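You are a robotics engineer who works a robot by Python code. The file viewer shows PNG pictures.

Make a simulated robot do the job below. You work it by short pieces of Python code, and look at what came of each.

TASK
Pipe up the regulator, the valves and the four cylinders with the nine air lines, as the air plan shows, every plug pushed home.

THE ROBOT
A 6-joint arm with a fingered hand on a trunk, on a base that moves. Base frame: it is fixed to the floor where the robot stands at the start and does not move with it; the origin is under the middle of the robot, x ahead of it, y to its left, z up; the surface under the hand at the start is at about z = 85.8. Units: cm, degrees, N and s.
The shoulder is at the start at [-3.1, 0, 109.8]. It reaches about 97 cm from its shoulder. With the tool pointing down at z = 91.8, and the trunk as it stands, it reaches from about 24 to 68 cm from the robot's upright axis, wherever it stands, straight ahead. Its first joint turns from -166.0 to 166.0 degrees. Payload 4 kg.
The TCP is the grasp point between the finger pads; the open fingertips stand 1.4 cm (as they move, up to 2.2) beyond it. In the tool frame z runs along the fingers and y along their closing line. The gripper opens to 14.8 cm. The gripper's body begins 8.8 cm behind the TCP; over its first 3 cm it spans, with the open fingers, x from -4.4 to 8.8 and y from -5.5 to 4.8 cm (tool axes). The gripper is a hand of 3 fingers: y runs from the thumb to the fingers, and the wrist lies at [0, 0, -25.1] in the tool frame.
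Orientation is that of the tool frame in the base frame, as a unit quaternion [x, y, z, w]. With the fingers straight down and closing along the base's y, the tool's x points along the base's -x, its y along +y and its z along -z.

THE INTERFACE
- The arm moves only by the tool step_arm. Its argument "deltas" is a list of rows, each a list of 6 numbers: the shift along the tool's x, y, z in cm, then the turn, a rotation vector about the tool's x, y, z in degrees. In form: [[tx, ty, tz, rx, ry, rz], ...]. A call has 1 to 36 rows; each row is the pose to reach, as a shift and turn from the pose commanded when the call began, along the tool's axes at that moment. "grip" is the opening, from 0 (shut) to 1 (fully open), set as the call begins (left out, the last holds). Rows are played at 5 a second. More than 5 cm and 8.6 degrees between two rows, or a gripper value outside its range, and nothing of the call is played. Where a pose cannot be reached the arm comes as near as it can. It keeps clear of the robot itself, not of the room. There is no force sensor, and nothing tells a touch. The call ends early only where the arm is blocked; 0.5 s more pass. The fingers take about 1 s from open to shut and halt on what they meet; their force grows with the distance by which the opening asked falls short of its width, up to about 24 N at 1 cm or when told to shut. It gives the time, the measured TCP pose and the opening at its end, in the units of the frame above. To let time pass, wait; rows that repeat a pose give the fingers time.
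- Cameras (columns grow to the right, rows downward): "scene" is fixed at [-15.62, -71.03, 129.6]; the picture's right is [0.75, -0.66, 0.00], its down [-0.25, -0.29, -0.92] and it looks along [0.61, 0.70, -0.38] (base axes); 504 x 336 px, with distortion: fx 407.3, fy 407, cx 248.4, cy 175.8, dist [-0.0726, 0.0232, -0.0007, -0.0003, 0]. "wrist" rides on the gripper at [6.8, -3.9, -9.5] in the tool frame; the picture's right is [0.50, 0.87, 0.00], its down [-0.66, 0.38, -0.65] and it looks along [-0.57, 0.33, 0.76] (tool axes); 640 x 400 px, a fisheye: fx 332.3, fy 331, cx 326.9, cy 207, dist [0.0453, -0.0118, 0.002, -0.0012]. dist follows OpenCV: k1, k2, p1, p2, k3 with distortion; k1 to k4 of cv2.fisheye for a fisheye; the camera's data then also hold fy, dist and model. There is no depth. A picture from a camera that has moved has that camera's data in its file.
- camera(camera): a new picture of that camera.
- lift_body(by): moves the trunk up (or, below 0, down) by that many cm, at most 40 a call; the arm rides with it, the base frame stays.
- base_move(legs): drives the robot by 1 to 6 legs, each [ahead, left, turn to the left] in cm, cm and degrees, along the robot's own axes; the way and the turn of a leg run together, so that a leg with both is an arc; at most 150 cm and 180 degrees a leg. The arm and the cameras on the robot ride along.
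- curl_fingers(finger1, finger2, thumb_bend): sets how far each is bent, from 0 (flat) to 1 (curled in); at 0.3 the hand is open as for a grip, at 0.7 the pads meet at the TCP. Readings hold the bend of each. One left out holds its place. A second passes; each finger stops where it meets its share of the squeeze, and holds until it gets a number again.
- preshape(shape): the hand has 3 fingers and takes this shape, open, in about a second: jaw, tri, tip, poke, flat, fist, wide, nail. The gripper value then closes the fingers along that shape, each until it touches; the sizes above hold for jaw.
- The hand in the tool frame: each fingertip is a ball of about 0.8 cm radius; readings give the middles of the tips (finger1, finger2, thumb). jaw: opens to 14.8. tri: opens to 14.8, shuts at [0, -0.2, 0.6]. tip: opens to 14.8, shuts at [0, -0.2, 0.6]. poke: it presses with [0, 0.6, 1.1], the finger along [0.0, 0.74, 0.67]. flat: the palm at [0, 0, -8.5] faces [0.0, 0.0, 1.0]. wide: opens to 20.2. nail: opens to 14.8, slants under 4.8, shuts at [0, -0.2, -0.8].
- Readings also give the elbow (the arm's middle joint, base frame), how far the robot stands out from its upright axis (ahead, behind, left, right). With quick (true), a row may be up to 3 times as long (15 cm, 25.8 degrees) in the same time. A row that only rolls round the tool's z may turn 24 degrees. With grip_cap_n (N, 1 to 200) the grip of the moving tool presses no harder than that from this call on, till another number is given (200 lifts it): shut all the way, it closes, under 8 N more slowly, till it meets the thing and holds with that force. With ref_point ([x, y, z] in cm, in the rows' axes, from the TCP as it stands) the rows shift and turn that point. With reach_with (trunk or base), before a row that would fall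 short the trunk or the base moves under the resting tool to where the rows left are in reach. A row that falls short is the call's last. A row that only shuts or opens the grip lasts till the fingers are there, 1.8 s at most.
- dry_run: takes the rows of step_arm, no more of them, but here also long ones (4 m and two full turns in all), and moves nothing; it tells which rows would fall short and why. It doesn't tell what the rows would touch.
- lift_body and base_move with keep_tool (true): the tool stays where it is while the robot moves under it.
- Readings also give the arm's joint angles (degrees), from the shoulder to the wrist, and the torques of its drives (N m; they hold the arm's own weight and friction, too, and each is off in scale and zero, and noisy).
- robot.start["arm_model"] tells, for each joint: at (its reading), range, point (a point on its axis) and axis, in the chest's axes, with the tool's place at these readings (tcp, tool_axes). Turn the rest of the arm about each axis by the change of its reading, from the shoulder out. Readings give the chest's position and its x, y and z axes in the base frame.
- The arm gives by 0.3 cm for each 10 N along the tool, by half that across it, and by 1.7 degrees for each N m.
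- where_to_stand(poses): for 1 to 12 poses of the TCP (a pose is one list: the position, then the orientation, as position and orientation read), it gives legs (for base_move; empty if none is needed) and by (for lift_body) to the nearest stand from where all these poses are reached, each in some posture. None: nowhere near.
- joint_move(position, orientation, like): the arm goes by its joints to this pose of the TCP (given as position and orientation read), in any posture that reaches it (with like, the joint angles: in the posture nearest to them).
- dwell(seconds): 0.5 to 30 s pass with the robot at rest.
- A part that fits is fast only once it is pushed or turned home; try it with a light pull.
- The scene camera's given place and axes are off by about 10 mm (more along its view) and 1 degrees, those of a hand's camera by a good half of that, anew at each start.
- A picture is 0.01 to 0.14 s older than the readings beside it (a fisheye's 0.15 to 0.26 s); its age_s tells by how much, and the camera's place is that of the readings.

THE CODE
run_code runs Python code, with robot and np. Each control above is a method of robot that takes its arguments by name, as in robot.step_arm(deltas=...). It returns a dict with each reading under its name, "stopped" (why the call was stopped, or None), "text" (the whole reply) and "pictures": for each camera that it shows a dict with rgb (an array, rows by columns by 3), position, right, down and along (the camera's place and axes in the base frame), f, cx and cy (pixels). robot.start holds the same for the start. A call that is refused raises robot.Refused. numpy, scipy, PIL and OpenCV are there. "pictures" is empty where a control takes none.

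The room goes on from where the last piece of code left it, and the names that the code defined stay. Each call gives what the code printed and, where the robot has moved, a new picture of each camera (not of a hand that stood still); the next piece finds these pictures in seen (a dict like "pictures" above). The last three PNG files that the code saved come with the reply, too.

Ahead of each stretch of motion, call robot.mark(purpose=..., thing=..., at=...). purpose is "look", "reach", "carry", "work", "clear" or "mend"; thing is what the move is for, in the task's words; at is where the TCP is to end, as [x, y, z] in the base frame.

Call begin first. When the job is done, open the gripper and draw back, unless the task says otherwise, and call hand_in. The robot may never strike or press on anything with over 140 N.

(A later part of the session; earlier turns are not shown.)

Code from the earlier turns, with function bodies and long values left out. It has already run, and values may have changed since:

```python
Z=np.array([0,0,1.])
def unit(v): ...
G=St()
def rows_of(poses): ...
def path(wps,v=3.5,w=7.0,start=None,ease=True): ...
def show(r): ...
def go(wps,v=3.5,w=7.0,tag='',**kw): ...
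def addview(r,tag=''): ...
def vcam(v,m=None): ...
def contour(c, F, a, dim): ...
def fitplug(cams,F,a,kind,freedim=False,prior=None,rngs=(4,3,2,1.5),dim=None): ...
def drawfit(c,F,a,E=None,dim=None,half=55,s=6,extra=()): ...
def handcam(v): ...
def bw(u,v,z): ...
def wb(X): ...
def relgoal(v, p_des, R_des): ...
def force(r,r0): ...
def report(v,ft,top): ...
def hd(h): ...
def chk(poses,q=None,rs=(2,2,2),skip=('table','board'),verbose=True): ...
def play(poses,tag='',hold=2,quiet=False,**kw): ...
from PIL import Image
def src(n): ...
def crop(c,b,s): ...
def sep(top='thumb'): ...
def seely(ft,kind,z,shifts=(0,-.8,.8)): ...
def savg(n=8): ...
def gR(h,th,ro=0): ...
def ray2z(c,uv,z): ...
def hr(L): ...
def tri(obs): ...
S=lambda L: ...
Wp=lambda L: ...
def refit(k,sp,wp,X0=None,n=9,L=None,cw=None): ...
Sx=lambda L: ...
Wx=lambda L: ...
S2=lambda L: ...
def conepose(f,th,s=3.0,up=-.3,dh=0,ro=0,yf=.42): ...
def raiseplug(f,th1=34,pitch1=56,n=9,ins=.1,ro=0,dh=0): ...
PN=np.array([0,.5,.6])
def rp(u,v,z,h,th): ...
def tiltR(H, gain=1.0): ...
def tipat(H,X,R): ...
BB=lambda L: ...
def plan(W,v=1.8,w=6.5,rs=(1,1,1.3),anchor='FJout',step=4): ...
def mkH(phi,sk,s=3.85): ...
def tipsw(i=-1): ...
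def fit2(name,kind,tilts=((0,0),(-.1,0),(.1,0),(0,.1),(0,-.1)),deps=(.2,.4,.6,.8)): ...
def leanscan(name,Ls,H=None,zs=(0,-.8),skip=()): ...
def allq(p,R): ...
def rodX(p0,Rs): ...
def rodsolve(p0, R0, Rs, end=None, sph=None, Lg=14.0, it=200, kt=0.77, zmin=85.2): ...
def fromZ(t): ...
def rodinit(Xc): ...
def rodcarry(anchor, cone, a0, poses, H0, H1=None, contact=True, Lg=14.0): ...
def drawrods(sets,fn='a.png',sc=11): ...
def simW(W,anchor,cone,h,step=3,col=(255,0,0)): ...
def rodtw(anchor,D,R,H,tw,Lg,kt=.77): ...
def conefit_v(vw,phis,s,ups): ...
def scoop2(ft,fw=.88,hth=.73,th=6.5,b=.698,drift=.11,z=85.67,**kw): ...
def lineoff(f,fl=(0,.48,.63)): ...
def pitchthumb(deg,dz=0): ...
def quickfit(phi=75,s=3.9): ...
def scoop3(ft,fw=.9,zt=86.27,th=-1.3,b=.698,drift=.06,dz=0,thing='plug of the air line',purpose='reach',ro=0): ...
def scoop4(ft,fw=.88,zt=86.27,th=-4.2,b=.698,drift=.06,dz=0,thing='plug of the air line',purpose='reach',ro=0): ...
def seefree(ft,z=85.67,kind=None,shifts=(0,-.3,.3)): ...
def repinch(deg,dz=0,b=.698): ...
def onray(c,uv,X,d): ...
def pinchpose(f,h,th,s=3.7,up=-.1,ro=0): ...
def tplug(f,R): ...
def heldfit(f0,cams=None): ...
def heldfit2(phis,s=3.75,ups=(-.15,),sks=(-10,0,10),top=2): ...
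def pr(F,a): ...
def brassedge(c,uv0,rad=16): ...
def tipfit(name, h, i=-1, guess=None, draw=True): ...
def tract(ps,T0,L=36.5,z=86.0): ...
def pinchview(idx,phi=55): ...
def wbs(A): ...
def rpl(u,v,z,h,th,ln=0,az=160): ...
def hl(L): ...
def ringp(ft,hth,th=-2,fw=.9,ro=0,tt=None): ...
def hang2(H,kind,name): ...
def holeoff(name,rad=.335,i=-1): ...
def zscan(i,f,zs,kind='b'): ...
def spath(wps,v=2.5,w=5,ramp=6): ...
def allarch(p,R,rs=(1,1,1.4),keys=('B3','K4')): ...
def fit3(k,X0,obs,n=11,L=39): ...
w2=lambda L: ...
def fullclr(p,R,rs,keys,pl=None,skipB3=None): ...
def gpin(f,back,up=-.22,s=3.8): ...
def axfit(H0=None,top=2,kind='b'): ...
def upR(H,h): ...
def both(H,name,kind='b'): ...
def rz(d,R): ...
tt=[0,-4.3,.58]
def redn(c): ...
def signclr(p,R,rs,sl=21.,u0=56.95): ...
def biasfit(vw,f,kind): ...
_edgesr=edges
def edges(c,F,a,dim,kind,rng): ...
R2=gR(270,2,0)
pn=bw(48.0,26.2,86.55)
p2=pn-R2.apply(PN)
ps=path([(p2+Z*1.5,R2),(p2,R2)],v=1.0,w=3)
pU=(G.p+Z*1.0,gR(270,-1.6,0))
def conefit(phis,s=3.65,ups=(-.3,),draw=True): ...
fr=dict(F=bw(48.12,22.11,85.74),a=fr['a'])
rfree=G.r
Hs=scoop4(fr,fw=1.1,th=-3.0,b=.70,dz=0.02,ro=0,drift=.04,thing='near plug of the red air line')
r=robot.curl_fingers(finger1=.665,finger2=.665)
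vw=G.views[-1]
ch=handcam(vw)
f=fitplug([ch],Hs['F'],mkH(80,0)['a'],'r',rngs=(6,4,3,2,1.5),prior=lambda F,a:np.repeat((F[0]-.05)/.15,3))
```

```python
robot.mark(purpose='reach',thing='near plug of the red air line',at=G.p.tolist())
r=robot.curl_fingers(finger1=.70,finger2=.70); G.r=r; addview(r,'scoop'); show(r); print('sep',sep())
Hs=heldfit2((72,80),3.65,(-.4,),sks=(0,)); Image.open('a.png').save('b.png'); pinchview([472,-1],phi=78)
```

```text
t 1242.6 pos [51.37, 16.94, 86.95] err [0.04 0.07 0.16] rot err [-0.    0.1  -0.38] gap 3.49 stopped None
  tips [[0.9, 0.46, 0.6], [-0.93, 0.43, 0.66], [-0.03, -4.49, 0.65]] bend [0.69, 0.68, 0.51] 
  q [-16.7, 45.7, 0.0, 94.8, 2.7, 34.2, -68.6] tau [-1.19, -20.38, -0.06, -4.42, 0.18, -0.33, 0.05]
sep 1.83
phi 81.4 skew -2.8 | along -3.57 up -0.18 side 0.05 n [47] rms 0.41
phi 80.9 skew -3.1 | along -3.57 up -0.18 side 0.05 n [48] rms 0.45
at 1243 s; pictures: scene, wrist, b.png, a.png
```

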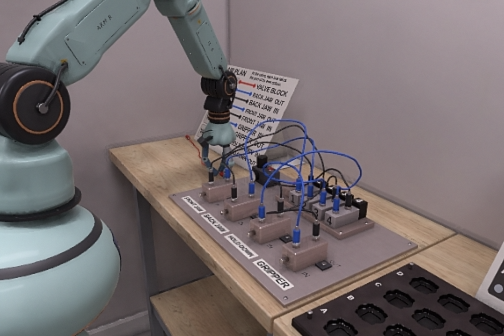

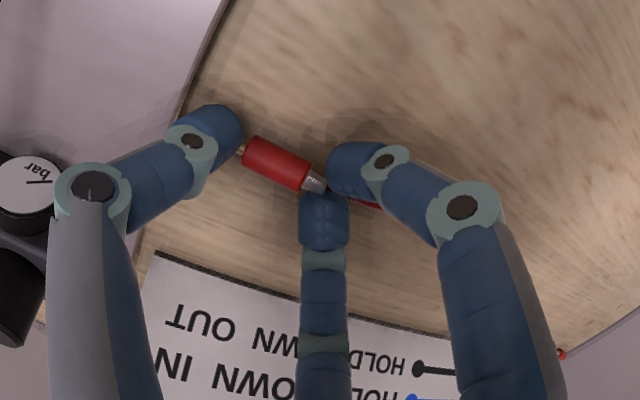

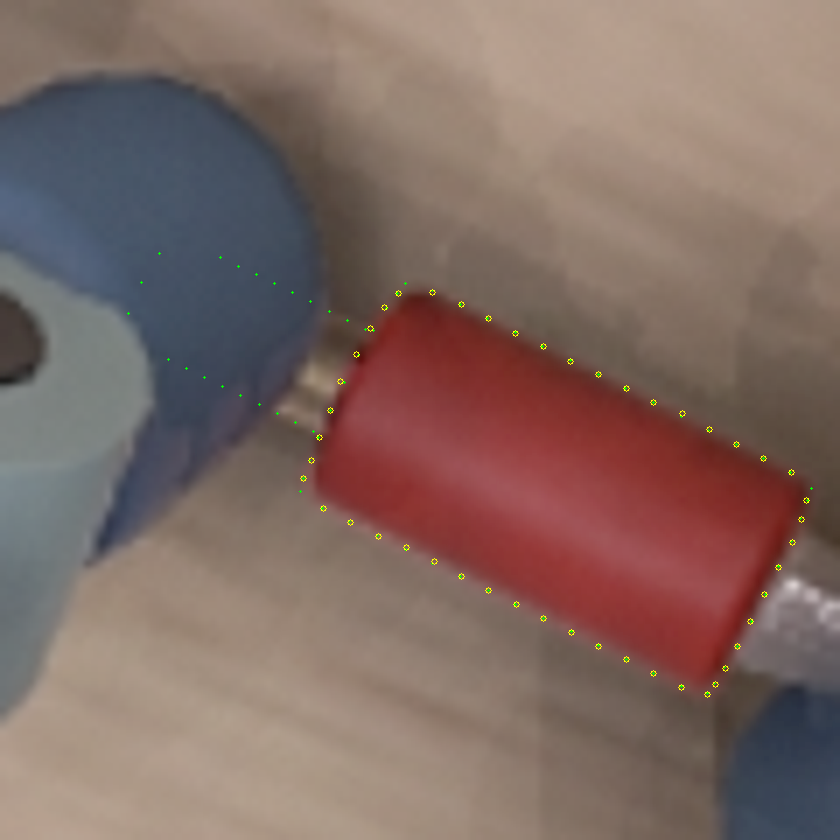

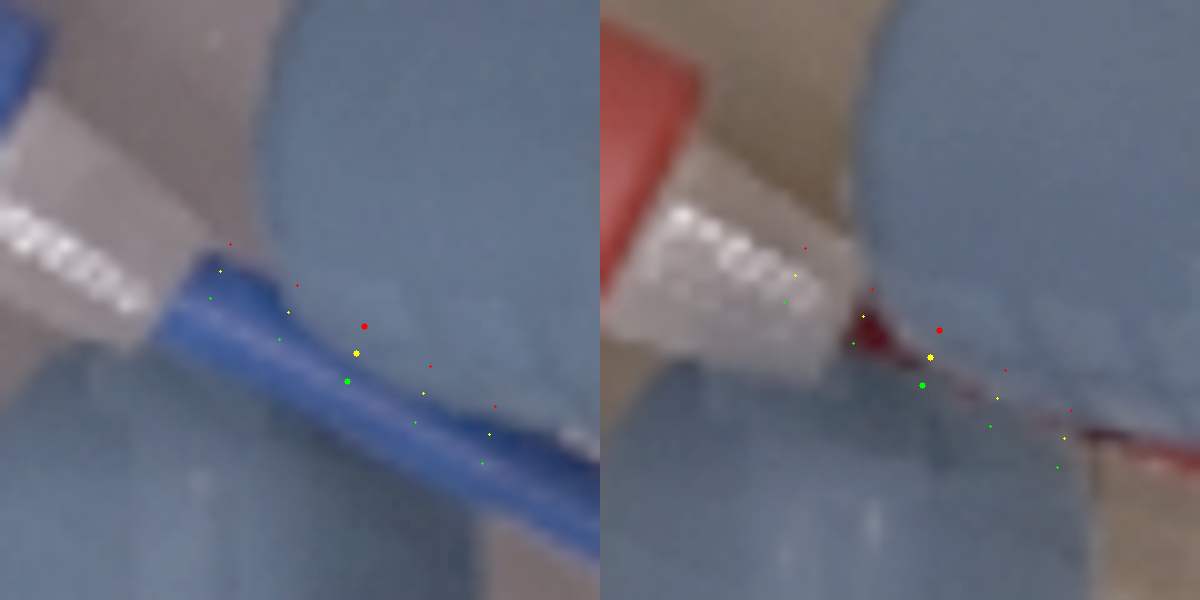

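```python
robot.mark(purpose='mend',thing='near plug of the red air line',at=(G.p+Z*1.5).tolist())
r=robot.curl_fingers(finger1=.66,finger2=.66,thumb_bend=.513)
go([(G.p+Z*1.6,gR(270,-1.2,0))],v=.8,w=3,tag='low',hold=2); print(np.round(tipsw()[:,2],2))
fr=seely(dict(F=bw(48.3,22.3,85.66),a=hd(272)),'r',85.66,(0,-.4,.4)); biasfit(G.views[-1],fr,'r'); zscan(-1,fr,(85.5,85.66,85.8),'r'); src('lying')
```

```text
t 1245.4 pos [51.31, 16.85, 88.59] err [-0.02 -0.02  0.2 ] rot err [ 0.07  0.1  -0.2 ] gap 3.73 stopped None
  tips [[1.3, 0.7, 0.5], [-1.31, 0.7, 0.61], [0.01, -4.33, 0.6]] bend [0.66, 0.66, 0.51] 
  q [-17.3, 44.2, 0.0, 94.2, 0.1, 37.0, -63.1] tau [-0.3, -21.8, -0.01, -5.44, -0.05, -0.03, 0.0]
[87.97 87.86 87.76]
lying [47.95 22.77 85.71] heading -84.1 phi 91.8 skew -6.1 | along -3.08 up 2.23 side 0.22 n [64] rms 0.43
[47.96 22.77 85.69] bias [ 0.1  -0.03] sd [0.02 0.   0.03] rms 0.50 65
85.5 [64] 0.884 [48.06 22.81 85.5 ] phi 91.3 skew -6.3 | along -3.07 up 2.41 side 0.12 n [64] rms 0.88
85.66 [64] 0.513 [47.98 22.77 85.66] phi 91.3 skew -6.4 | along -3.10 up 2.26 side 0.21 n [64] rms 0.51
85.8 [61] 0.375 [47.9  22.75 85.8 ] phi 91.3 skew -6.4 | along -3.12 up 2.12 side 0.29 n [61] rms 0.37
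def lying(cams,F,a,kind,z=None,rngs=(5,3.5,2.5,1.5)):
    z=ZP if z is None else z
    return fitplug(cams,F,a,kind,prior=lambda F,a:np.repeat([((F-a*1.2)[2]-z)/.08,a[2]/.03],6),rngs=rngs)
at 1245 s; pictures: scene, wrist, a.png
```

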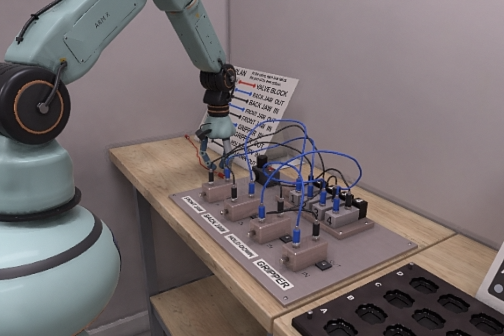

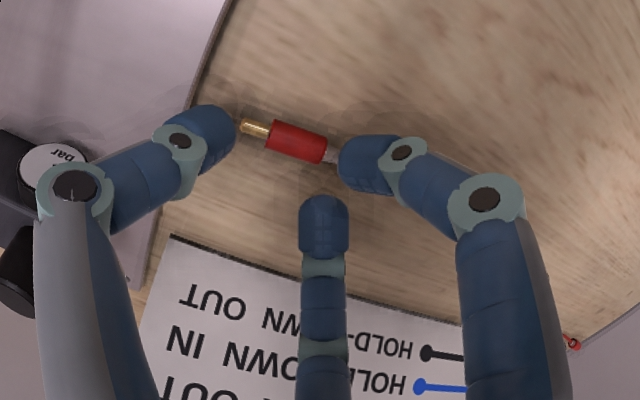

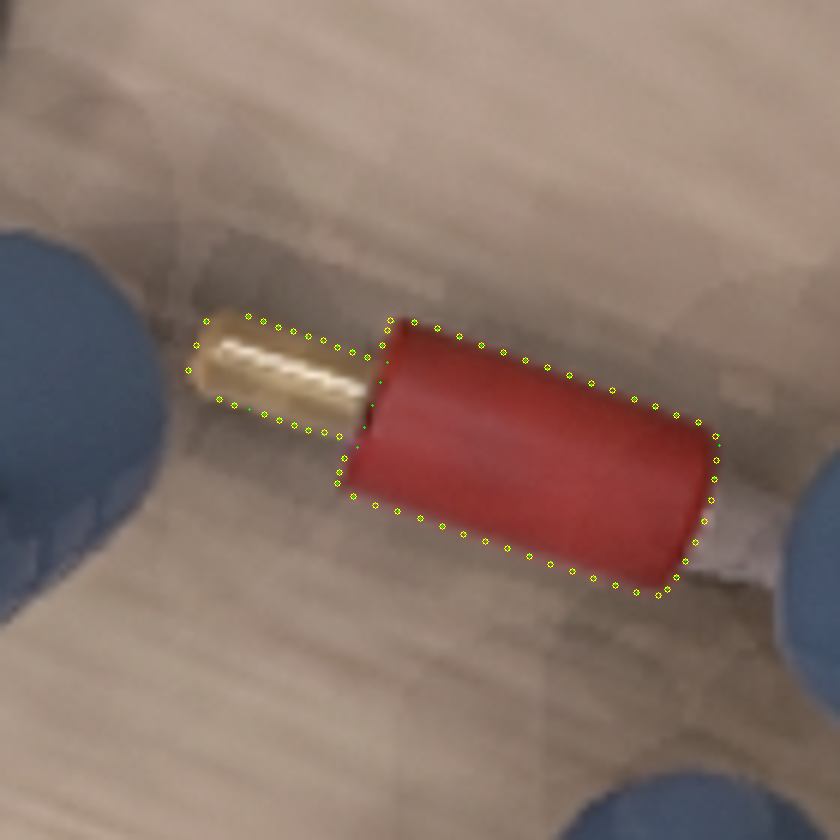

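```python
def edges(c,F,a,dim,kind,rng):
    E=_edgesr(c,F,a,dim,kind,rng)
    if kind!='r': return E
    Lb=contour(c,F,a,dim)[2]; return [(i,u+n*(.25 if Lb[i][0]=='body' else .15),n,w) for i,u,n,w in E]
fr=dict(F=bw(47.97,22.77,85.68),a=hd(275.9))
g=relgoal(G.views[-1],*ringp(fr,1.45,th=-1.0,fw=.95,ro=0,tt=tt))
go([g],v=.6,w=4,tag='low'); fr=seely(fr,'r',85.68,(0,)); biasfit(G.views[-1],fr,'r'); print([wb(t) for t in tipsw()])
```

```text
t 1246.5 pos [51.24, 17.82, 87.73] err [-0.03  0.    0.01] rot err [ 0.25  0.02 -0.07] gap 3.71 stopped None
  tips [[1.3, 0.7, 0.5], [-1.32, 0.62, 0.48], [0.01, -4.33, 0.6]] bend [0.66, 0.66, 0.51] 
  q [-18.5, 45.3, 0.0, 93.4, -0.7, 36.7, -67.5] tau [0.11, -22.42, -0.01, -5.2, -0.03, -0.14, 0.06]
lying [47.98 22.77 85.71] heading -84.1 phi 91.5 skew 0.1 | along -4.03 up 1.61 side 0.02 n [50] rms 0.36
[47.96 22.76 85.74] bias [-0.06  0.46] sd [0.03 0.01 0.05] rms 0.48 51
[array([46.27, 26.69, 87.27]), array([48.88, 26.89, 87.3 ]), array([48.08, 21.83, 87.08])]
at 1247 s; pictures: scene, wrist, a.png
```

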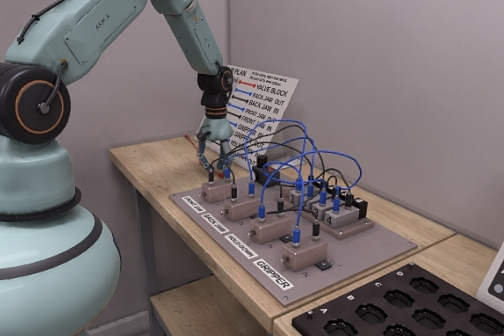

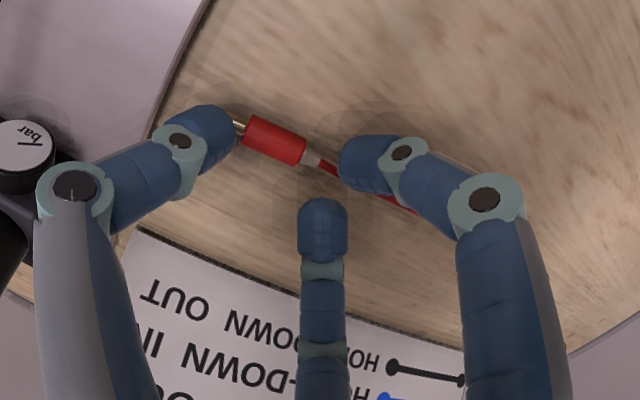

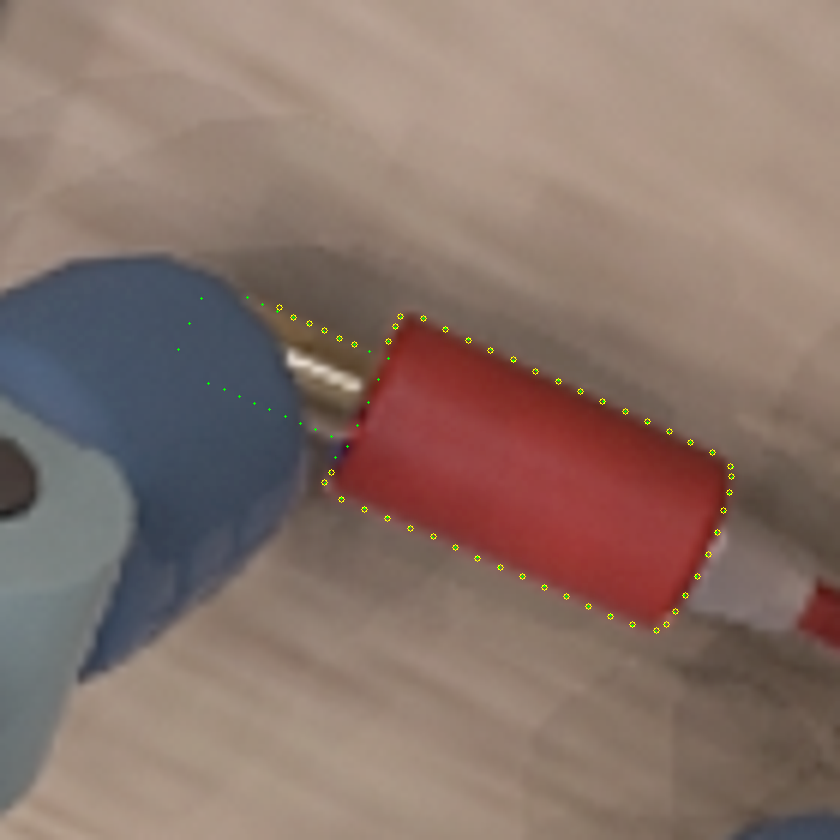

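```python
rfree=G.r; pz=G.p-Z*.86
robot.mark(purpose='reach',thing='near plug of the red air line',at=pz.tolist())
play([(G.p-Z*.3,G.R),(G.p-Z*.6,G.R),(pz,G.R)],tag='lower',hold=1); print(np.round(tipsw()[:,2],2),force(G.r,rfree))
vw=G.views[-1]; ch=handcam(vw); H0=mkH(80,0,4.0); f=fitplug([ch],H0['F']-Z*.3,H0['a'],'r',rngs=(6,4,3,2,1.5),prior=lambda F,a:np.repeat((F[0]-.02)/.1,3)); print(report(vw,f,'thumb')); Image.fromarray(drawfit(ch,f['F'],f['a'],f['E'][0],None,70,6)).save('a.png')
```

```text
t 1247.8 pos [51.36, 17.85, 87.11] err [0.09 0.03 0.25] rot err [ 0.13 -0.09 -0.19] gap 3.63 stopped None
  tips [[1.3, 0.7, 0.5], [-1.32, 0.62, 0.48], [-0.01, -4.2, 0.77]] bend [0.66, 0.66, 0.52] 
  q [-18.5, 46.2, 0.0, 93.2, -0.9, 36.1, -67.3] tau [-0.98, -21.9, -0.14, -4.93, 0.05, -0.1, 0.05]
[86.55 86.58 86.2 ] [ 0.64 -0.87  0.81]
phi 75.1 skew 2.2 | along -4.17 up -0.39 side -0.05 n [51] rms 0.49
at 1248 s; pictures: scene, wrist, a.png
```

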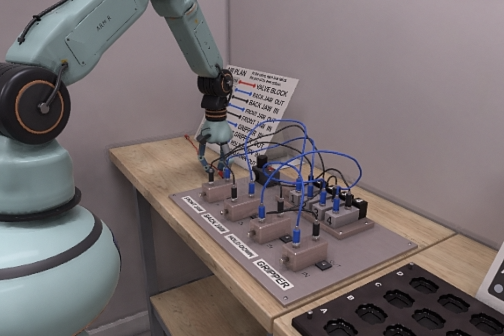

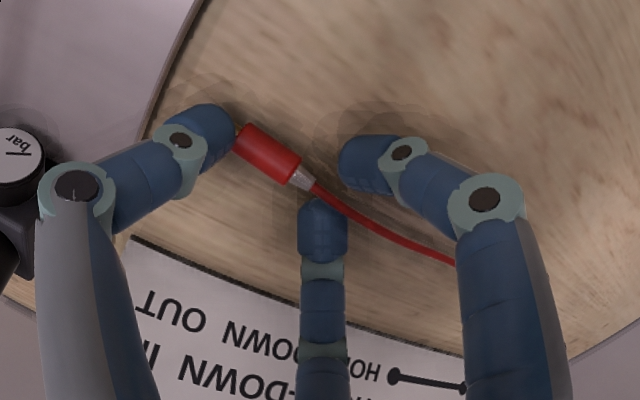

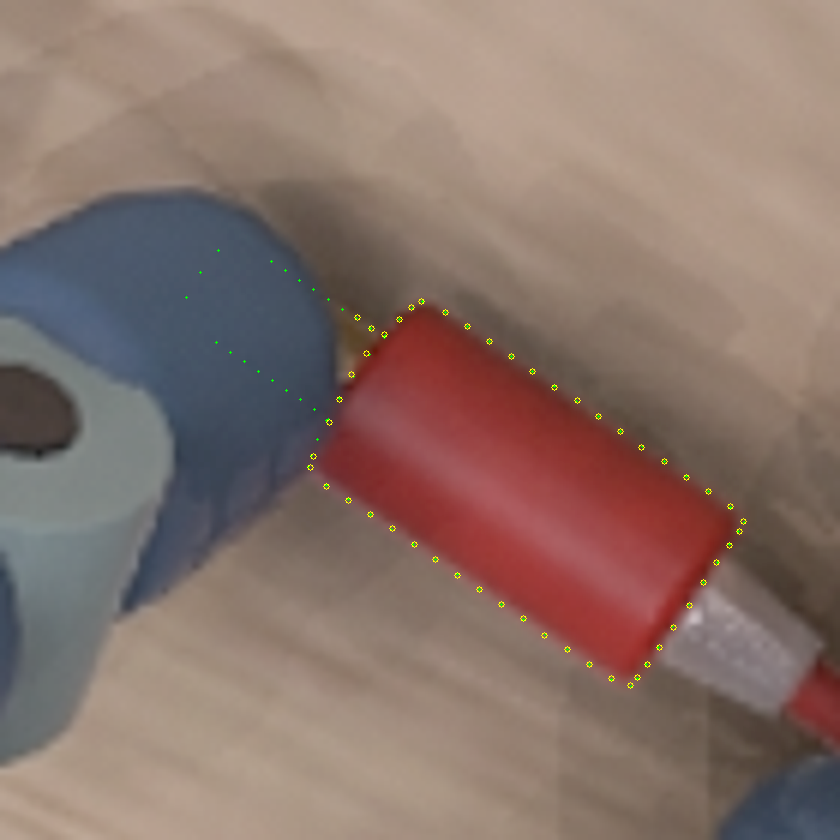

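```python
pz=G.p-Z*.16
robot.step_arm(deltas=rows_of([(pz,G.R)])); G.p=pz
r=robot.curl_fingers(finger1=.70,finger2=.70); G.r=r; addview(r,'scoop'); show(r); print('sep',sep(),np.round(tipsw()[:,2],2))
Hs=heldfit2((72,80),3.85,(-.4,),sks=(0,)); Image.open('a.png').save('b.png'); pinchview([472,-1],phi=78)
```

```text
t 1249.8 pos [51.3, 17.79, 86.83] err [ 0.03 -0.03  0.13] rot err [ 0.13 -0.09 -0.19] gap 3.38 stopped None
  tips [[0.72, 0.16, 0.6], [-0.96, 0.31, 0.58], [-0.04, -4.62, 0.64]] bend [0.71, 0.69, 0.49] 
  q [-18.5, 46.4, 0.0, 93.1, -0.8, 35.8, -67.3] tau [-0.53, -21.56, -0.17, -4.64, -0.23, 0.02, 0.05]
sep 1.69 [86.2  86.23 86.08]
phi 77.3 skew 1.8 | along -3.58 up -0.39 side 0.07 n [53] rms 0.51
phi 73.7 skew -0.5 | along -3.53 up -0.51 side 0.14 n [48] rms 0.65
at 1250 s; pictures: scene, wrist, b.png, a.png
```

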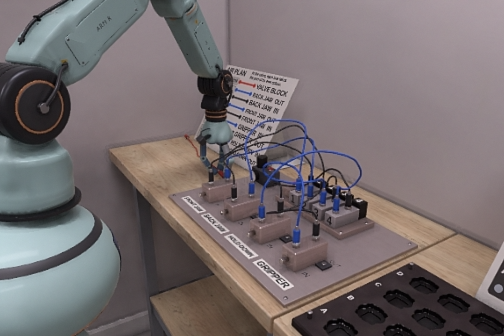

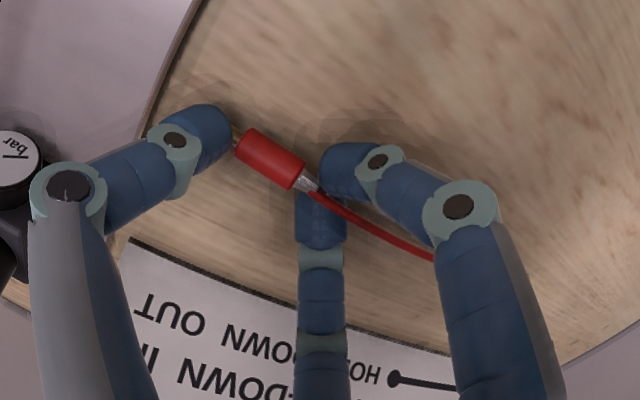

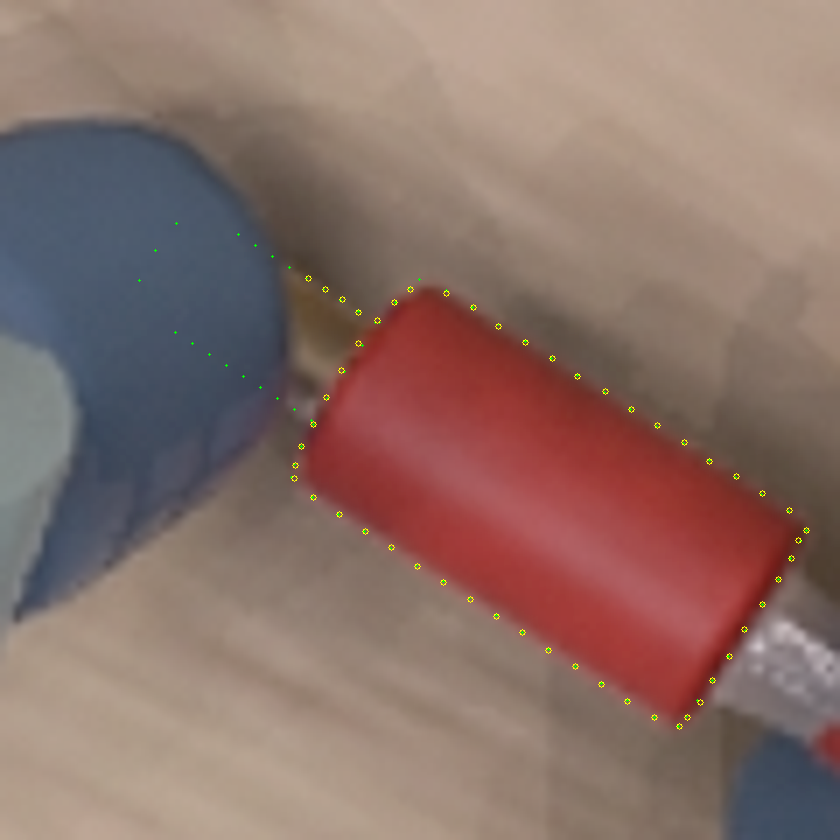

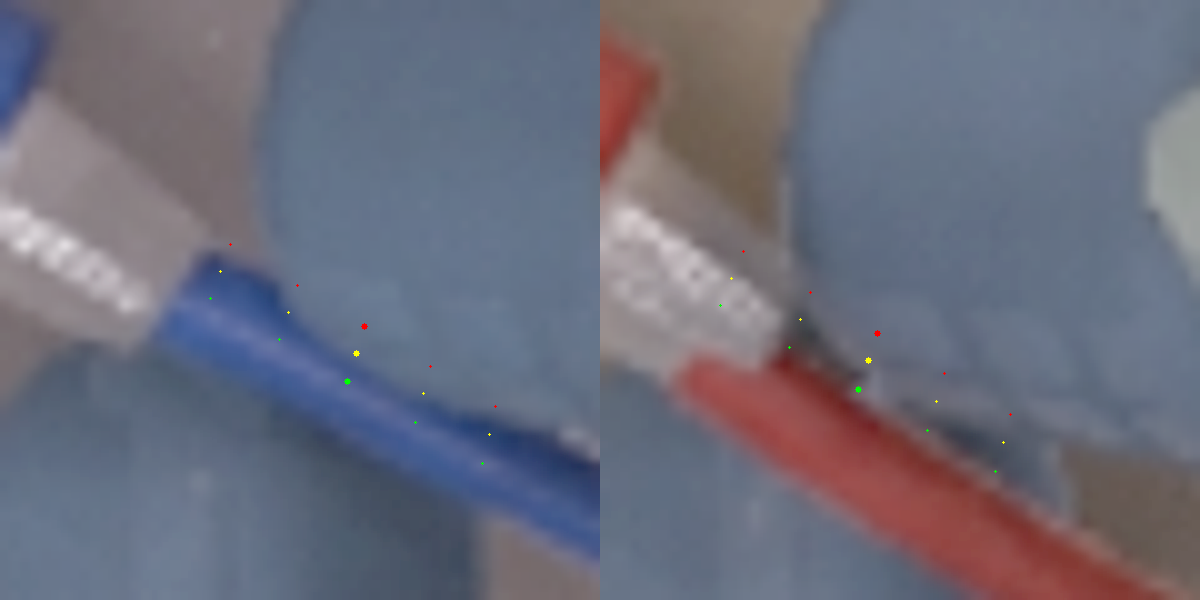

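```python
pL=G.p+Z*4.8+bw(0,-.6,0)
robot.mark(purpose='carry',thing='near plug of the red air line',at=pL.tolist())
go([(pL,G.R)],v=.9,tag='lift',quiet=True,hold=1); print('sep',sep()); Hl=heldfit2((45,60,75),3.5,(-.5,))
Image.open('a.png').save('b.png'); pinchview([472,-1],phi=70)
```

```text
sep 1.46
phi 75.4 skew 11.3 | along -3.69 up -0.66 side 0.08 n [56] rms 0.58
phi 74.9 skew 10.4 | along -3.67 up -0.68 side 0.13 n [59] rms 0.71
at 1252 s; pictures: scene, wrist, b.png, a.png
```

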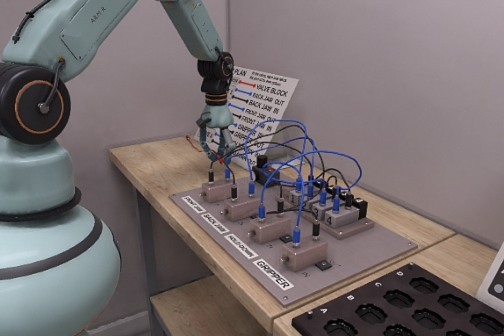

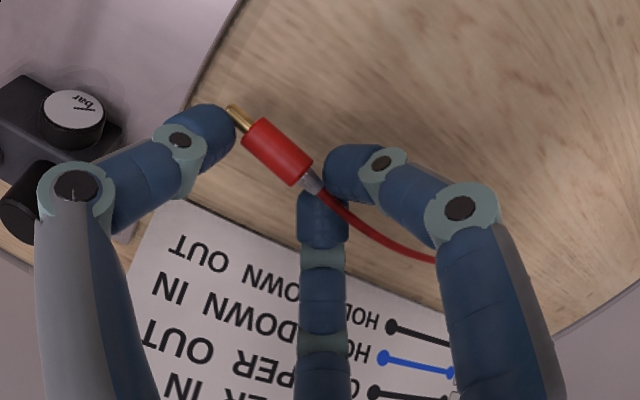

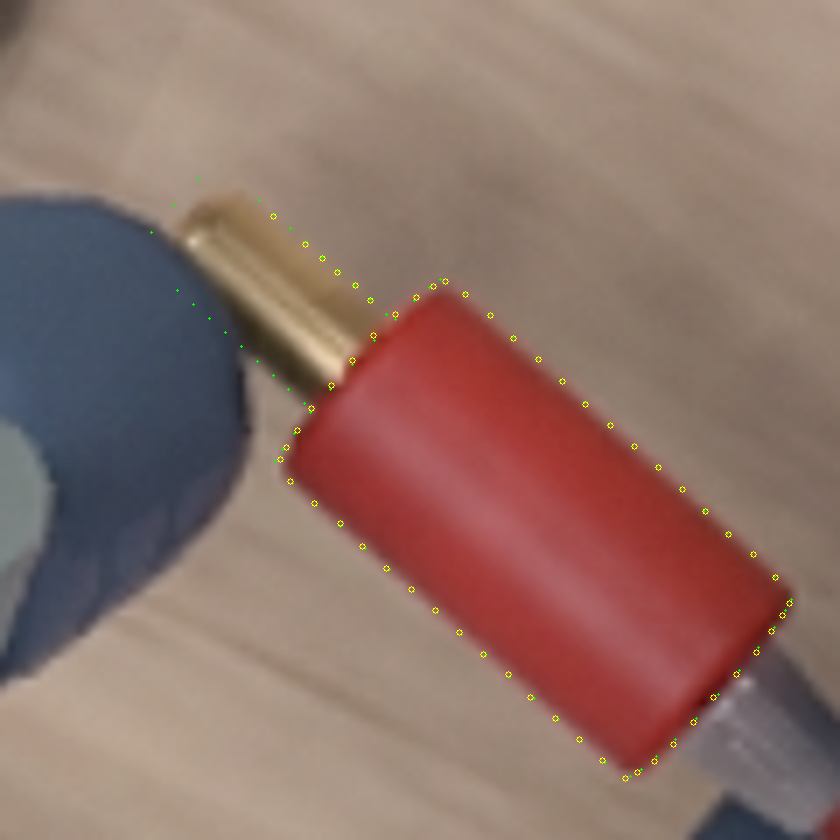

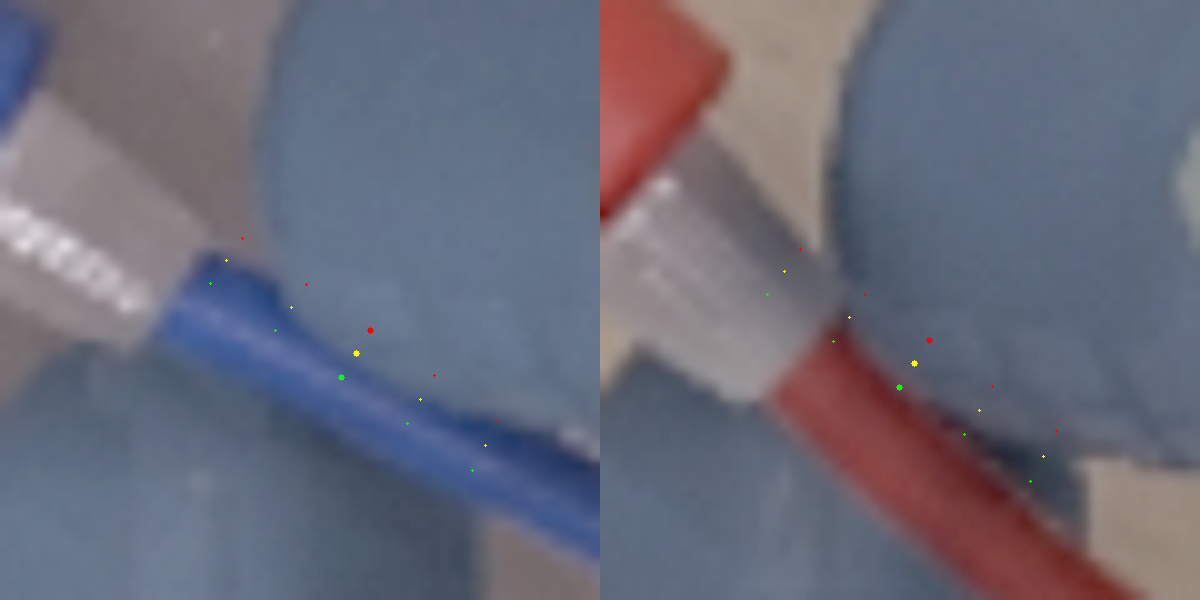

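```python
r=robot.curl_fingers(thumb_bend=.60); G.r=r; addview(r,'thumb'); show(r); Image.fromarray(crop(vcam(G.views[-1]),(220,80,400,240),6)).save('b.png')
```

```text
t 1253.1 pos [51.1, 17.37, 91.51] err [-0.07  0.14  0.01] rot err [ 0.13 -0.09 -0.19] gap 1.45 stopped None
  tips [[0.58, 0.24, 0.44], [-0.8, 0.41, 0.62], [-0.02, -2.76, 0.54]] bend [0.71, 0.7, 0.59] 
  q [-18.1, 41.0, 0.0, 94.5, -0.6, 39.9, -68.0] tau [-0.6, -21.85, 0.03, -5.54, -0.05, -0.07, 0.05]
at 1253 s; pictures: scene, wrist, b.png
```

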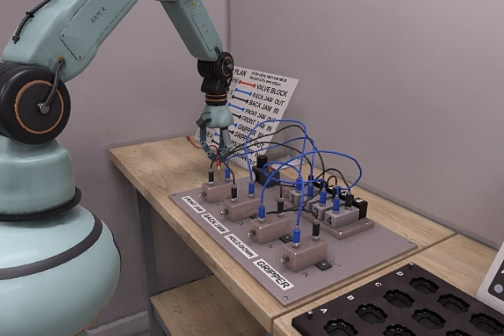

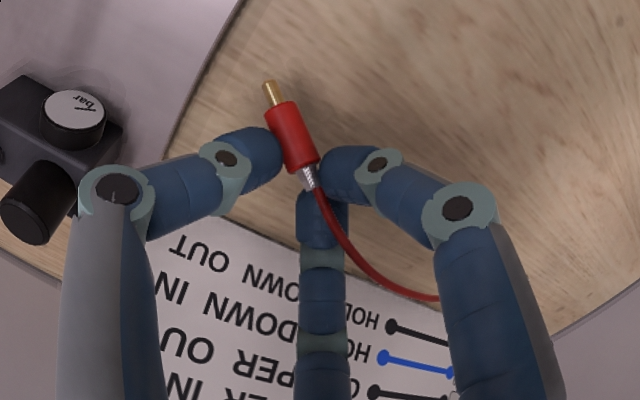

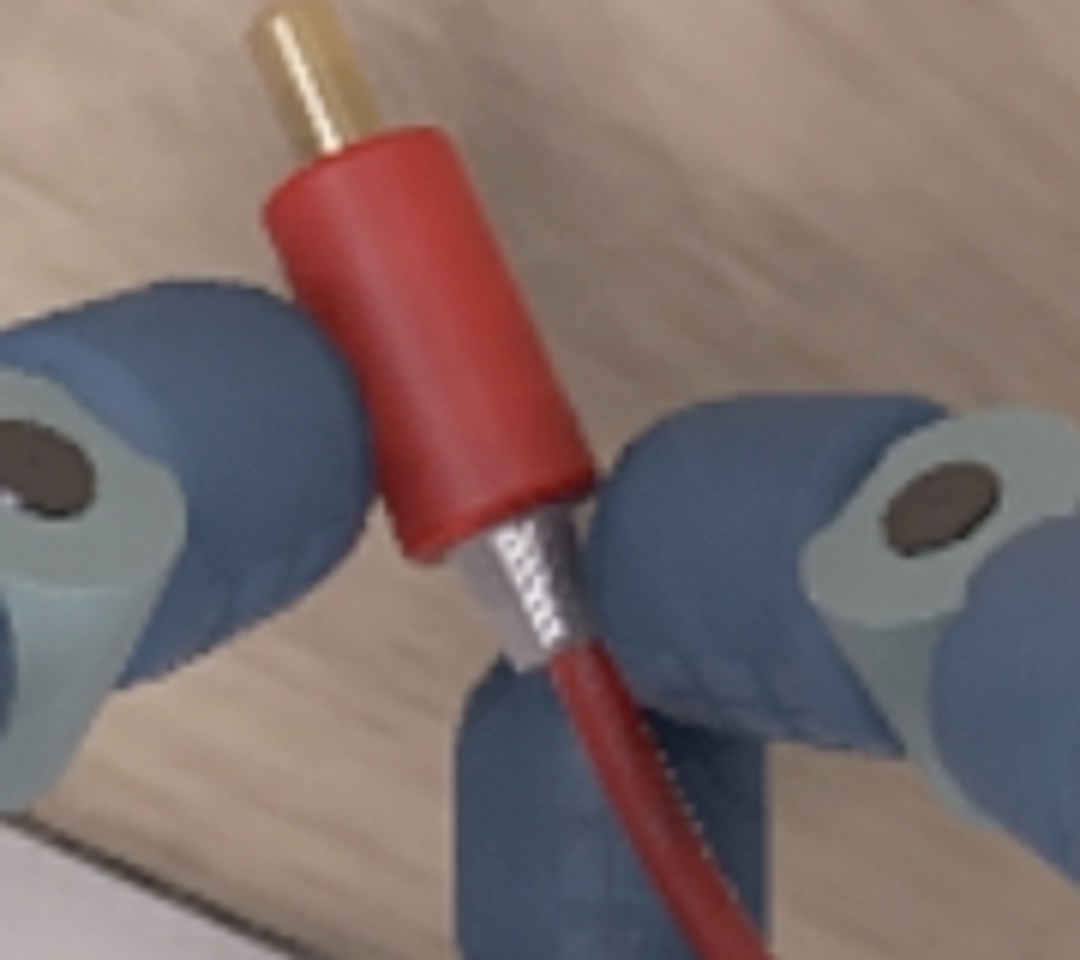

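```python
vw=G.views[-1]; ch=handcam(vw); res=[]
uF=np.array([220+350/6,80+150/6]); uC=np.array([220+555/6,80+650/6])
def rayd(c,uv): 
    X=ray2z(c,uv,0.); return unit(X-c['position'])
for dC in (11.2,11.7,12.2):
    C=ch['position']+rayd(ch,uC)*dC; rF=rayd(ch,uF)
    b=(ch['position']-C)@rF; disc=b*b-(np.linalg.norm(ch['position']-C)**2-3.22**2)
    for sg in (1,-1):
        F=ch['position']+rF*(-b+sg*np.sqrt(max(disc,0))); f=fitplug([ch],F,unit(F-C),'r',rngs=(4,3,2,1.5)); res.append((f['n'][0]**1.3/(.5+f['rms']),f))
res.sort(key=lambda x:-x[0])
for sc,f in res[:4]: print('%.0f'%sc,f['F'],f['a'],'cone top',f['F']-f['a']*3.22,f['n'],'%.2f'%f['rms'])
f=res[0][1]; Image.fromarray(drawfit(ch,f['F'],f['a'],f['E'][0],None,70,6)).save('a.png')
cs=savg(16); Image.fromarray(crop(cs,(180,115,260,185),12)).save('b.png')
```

```text
174 [ 1.29 -2.59  2.14] [ 0.38 -0.68  0.62] cone top [ 0.06 -0.4   0.14] [54] 0.53
173 [ 1.29 -2.59  2.15] [ 0.38 -0.68  0.62] cone top [ 0.06 -0.39  0.15] [54] 0.53
173 [ 1.29 -2.59  2.15] [ 0.38 -0.68  0.62] cone top [ 0.06 -0.39  0.15] [54] 0.53
172 [ 1.29 -2.59  2.15] [ 0.38 -0.68  0.62] cone top [ 0.05 -0.39  0.14] [54] 0.54
at 1254 s; pictures: a.png, b.png
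```

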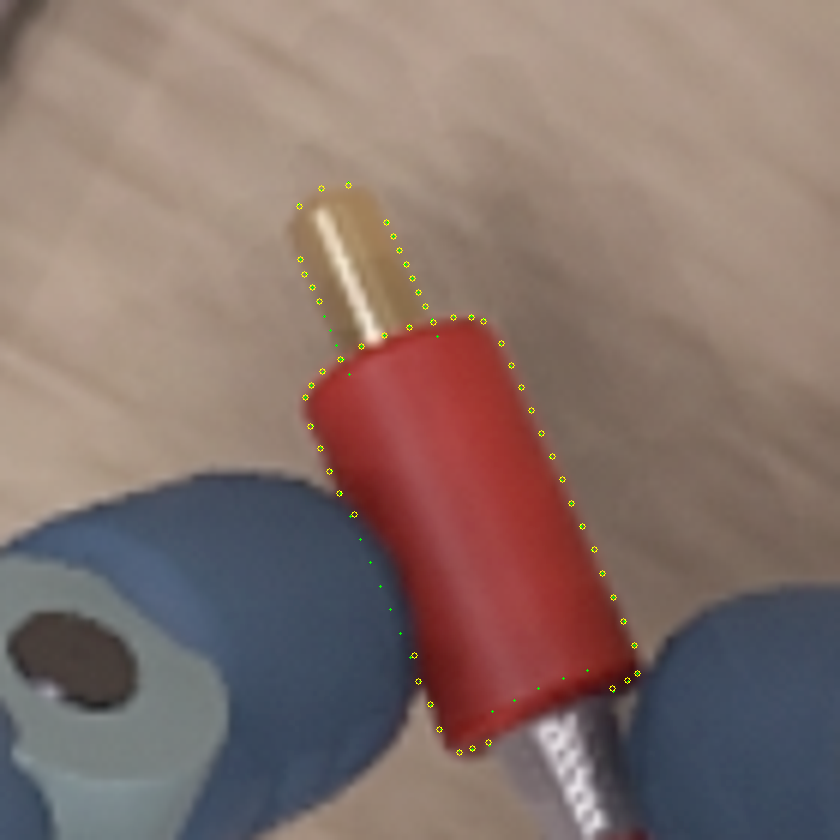

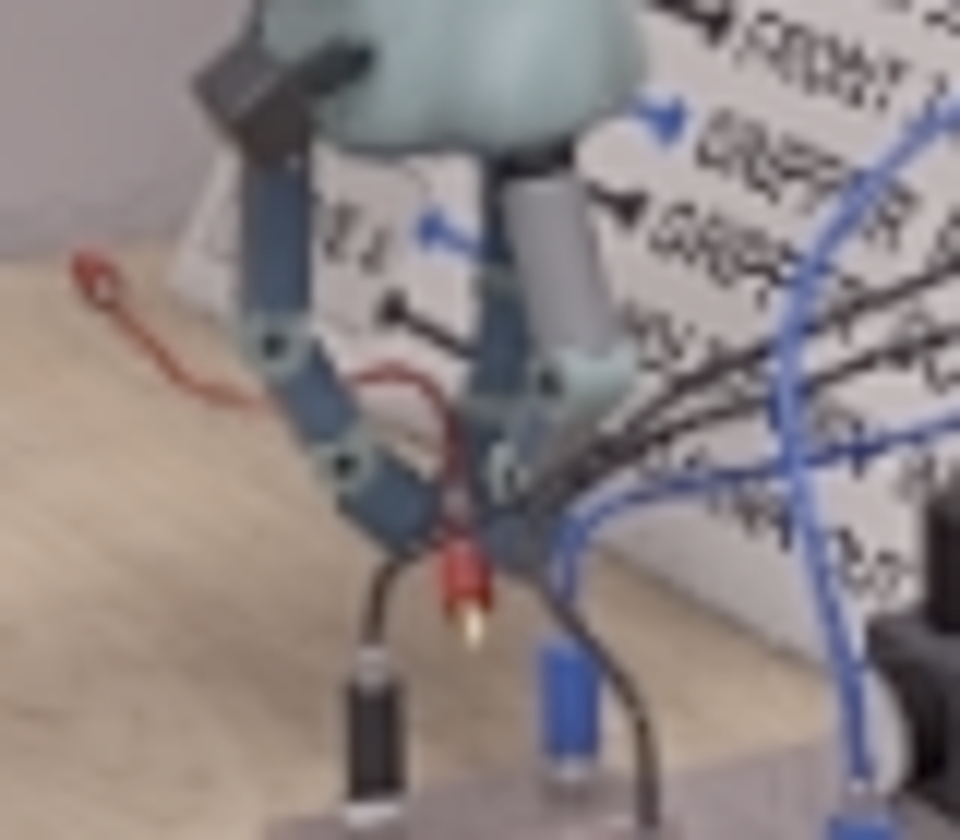

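```python
pn=G.p+G.R.apply(PN); R1=gR(268,36,0); g=(pn+bw(-.5,0,.3)-R1.apply(PN),R1)
ps=path([g],v=1.0,w=4.5); chk(ps)
robot.mark(purpose='carry',thing='near plug of the red air line',at=g[0].tolist())
play(ps,tag='tilt',hold=1); Image.fromarray(crop(vcam(G.views[-1]),(220,80,400,240),6)).save('b.png')
```

```text
rows 10 end q [-31.  57.   0.  70. -29.  78. -34.] min margin [133.  61.  99.  54. 135.  37. 108.] min q6 42 max step 6 err 0.01 clear ((5.97, 'f2.0', 'sign'), 9)
t 1256.5 pos [50.58, 18.0, 92.04] err [-0.12  0.23  0.05] rot err [ 0.07  0.27 -0.24] gap 1.7 stopped None
  tips [[0.73, 0.49, 0.63], [-0.8, 0.41, 0.62], [0.01, -2.59, 0.64]] bend [0.7, 0.7, 0.6] 
  q [-30.6, 56.9, 0.0, 69.7, -28.3, 78.0, -34.2] tau [-0.96, -25.0, 0.06, -5.95, -0.49, 0.48, 0.05]
at 1257 s; pictures: scene, wrist, b.png
```

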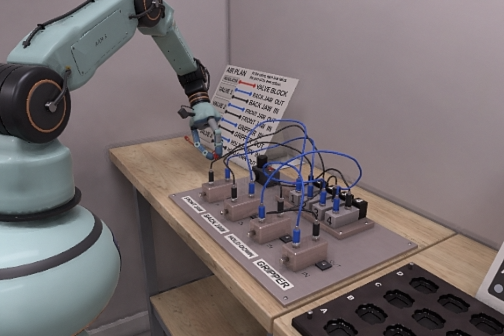

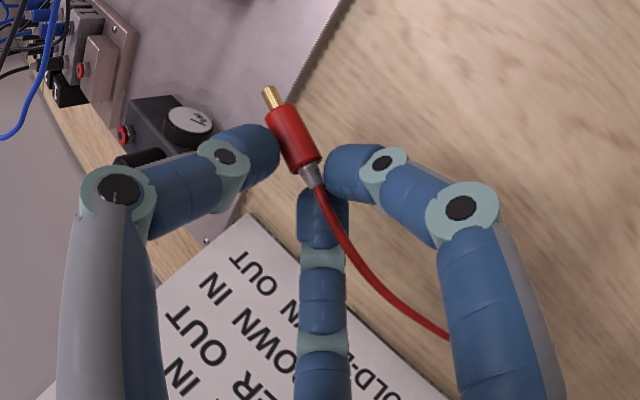

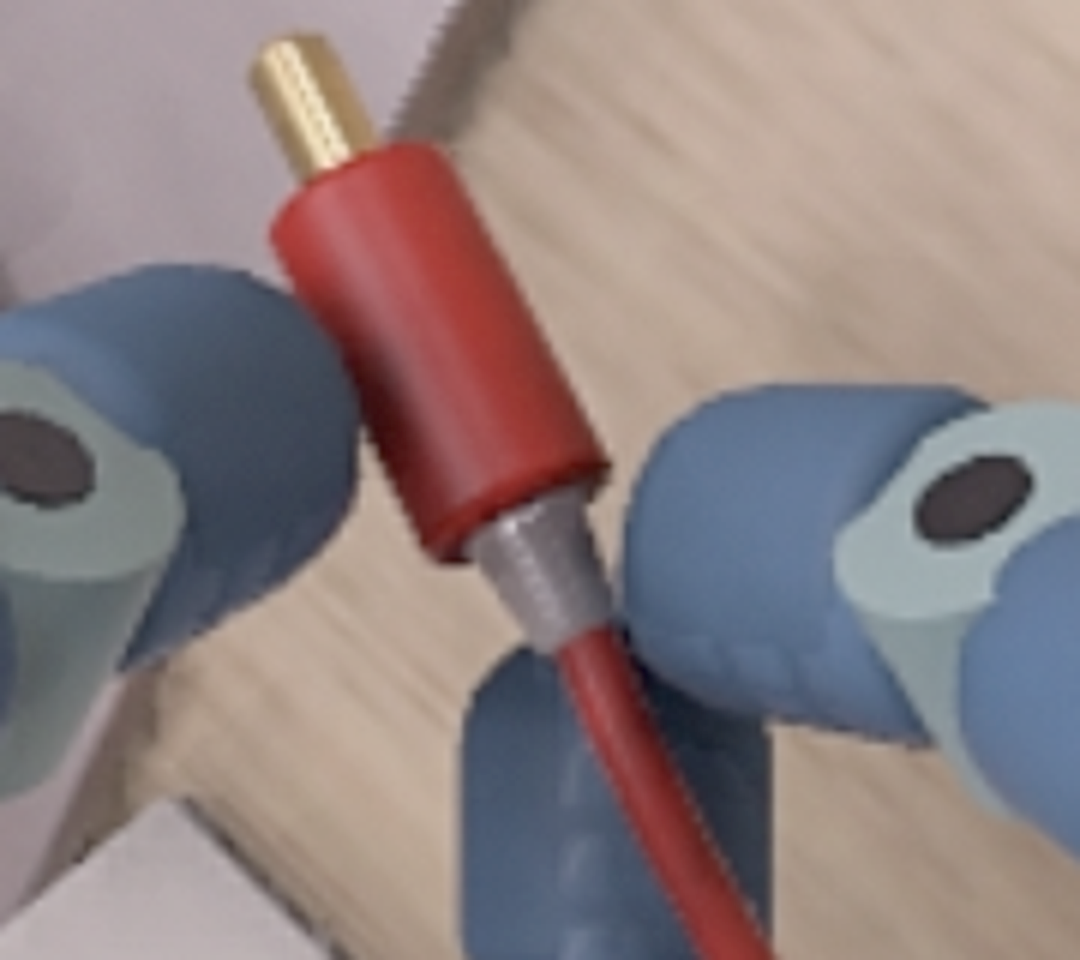

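```python
r=robot.curl_fingers(thumb_bend=.655); r=robot.curl_fingers(finger1=.701,finger2=.701,thumb_bend=.703); G.r=r; addview(r,'three'); show(r); Image.fromarray(crop(vcam(G.views[-1]),(230,80,410,240),6)).save('b.png')
def freefit(uF,uC,kind='r',ds=(11.5,12.2,12.9)):
    vw=G.views[-1]; ch=handcam(vw); res=[]
    for dC in ds:
        C=ch['position']+rayd(ch,uC)*dC; rF=rayd(ch,uF)
        b=(ch['position']-C)@rF; disc=b*b-(np.linalg.norm(ch['position']-C)**2-3.22**2)
        F=ch['position']+rF*(-b+np.sqrt(max(disc,0))); f=fitplug([ch],F,unit(F-C),kind,rngs=(5,4,3,2,1.5)); res.append((f['n'][0]**1.3/(.5+f['rms']),f))
    res.sort(key=lambda x:-x[0])
    for sc,f in res[:2]: print('%.0f'%sc,f['F'],f['a'],'cone top',f['F']-f['a']*3.22,f['n'],'%.2f'%f['rms'])
    f=res[0][1]; Image.fromarray(drawfit(ch,f['F'],f['a'],f['E'][0],None,60,7)).save('a.png'); return f
```

```text
t 1259.1 pos [50.58, 18.0, 92.03] err [-0.12  0.23  0.04] rot err [ 0.19  0.03 -0.17] gap 0.03 stopped None
  tips [[0.84, 0.24, 0.71], [-0.81, 0.6, 0.63], [0.02, -0.78, 0.59]] bend [0.7, 0.69, 0.7] 
  q [-30.6, 56.9, 0.0, 69.7, -28.3, 77.9, -34.2] tau [-0.82, -24.86, -0.09, -5.62, -0.45, 0.48, 0.02]
at 1259 s; pictures: scene, wrist, b.png
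```

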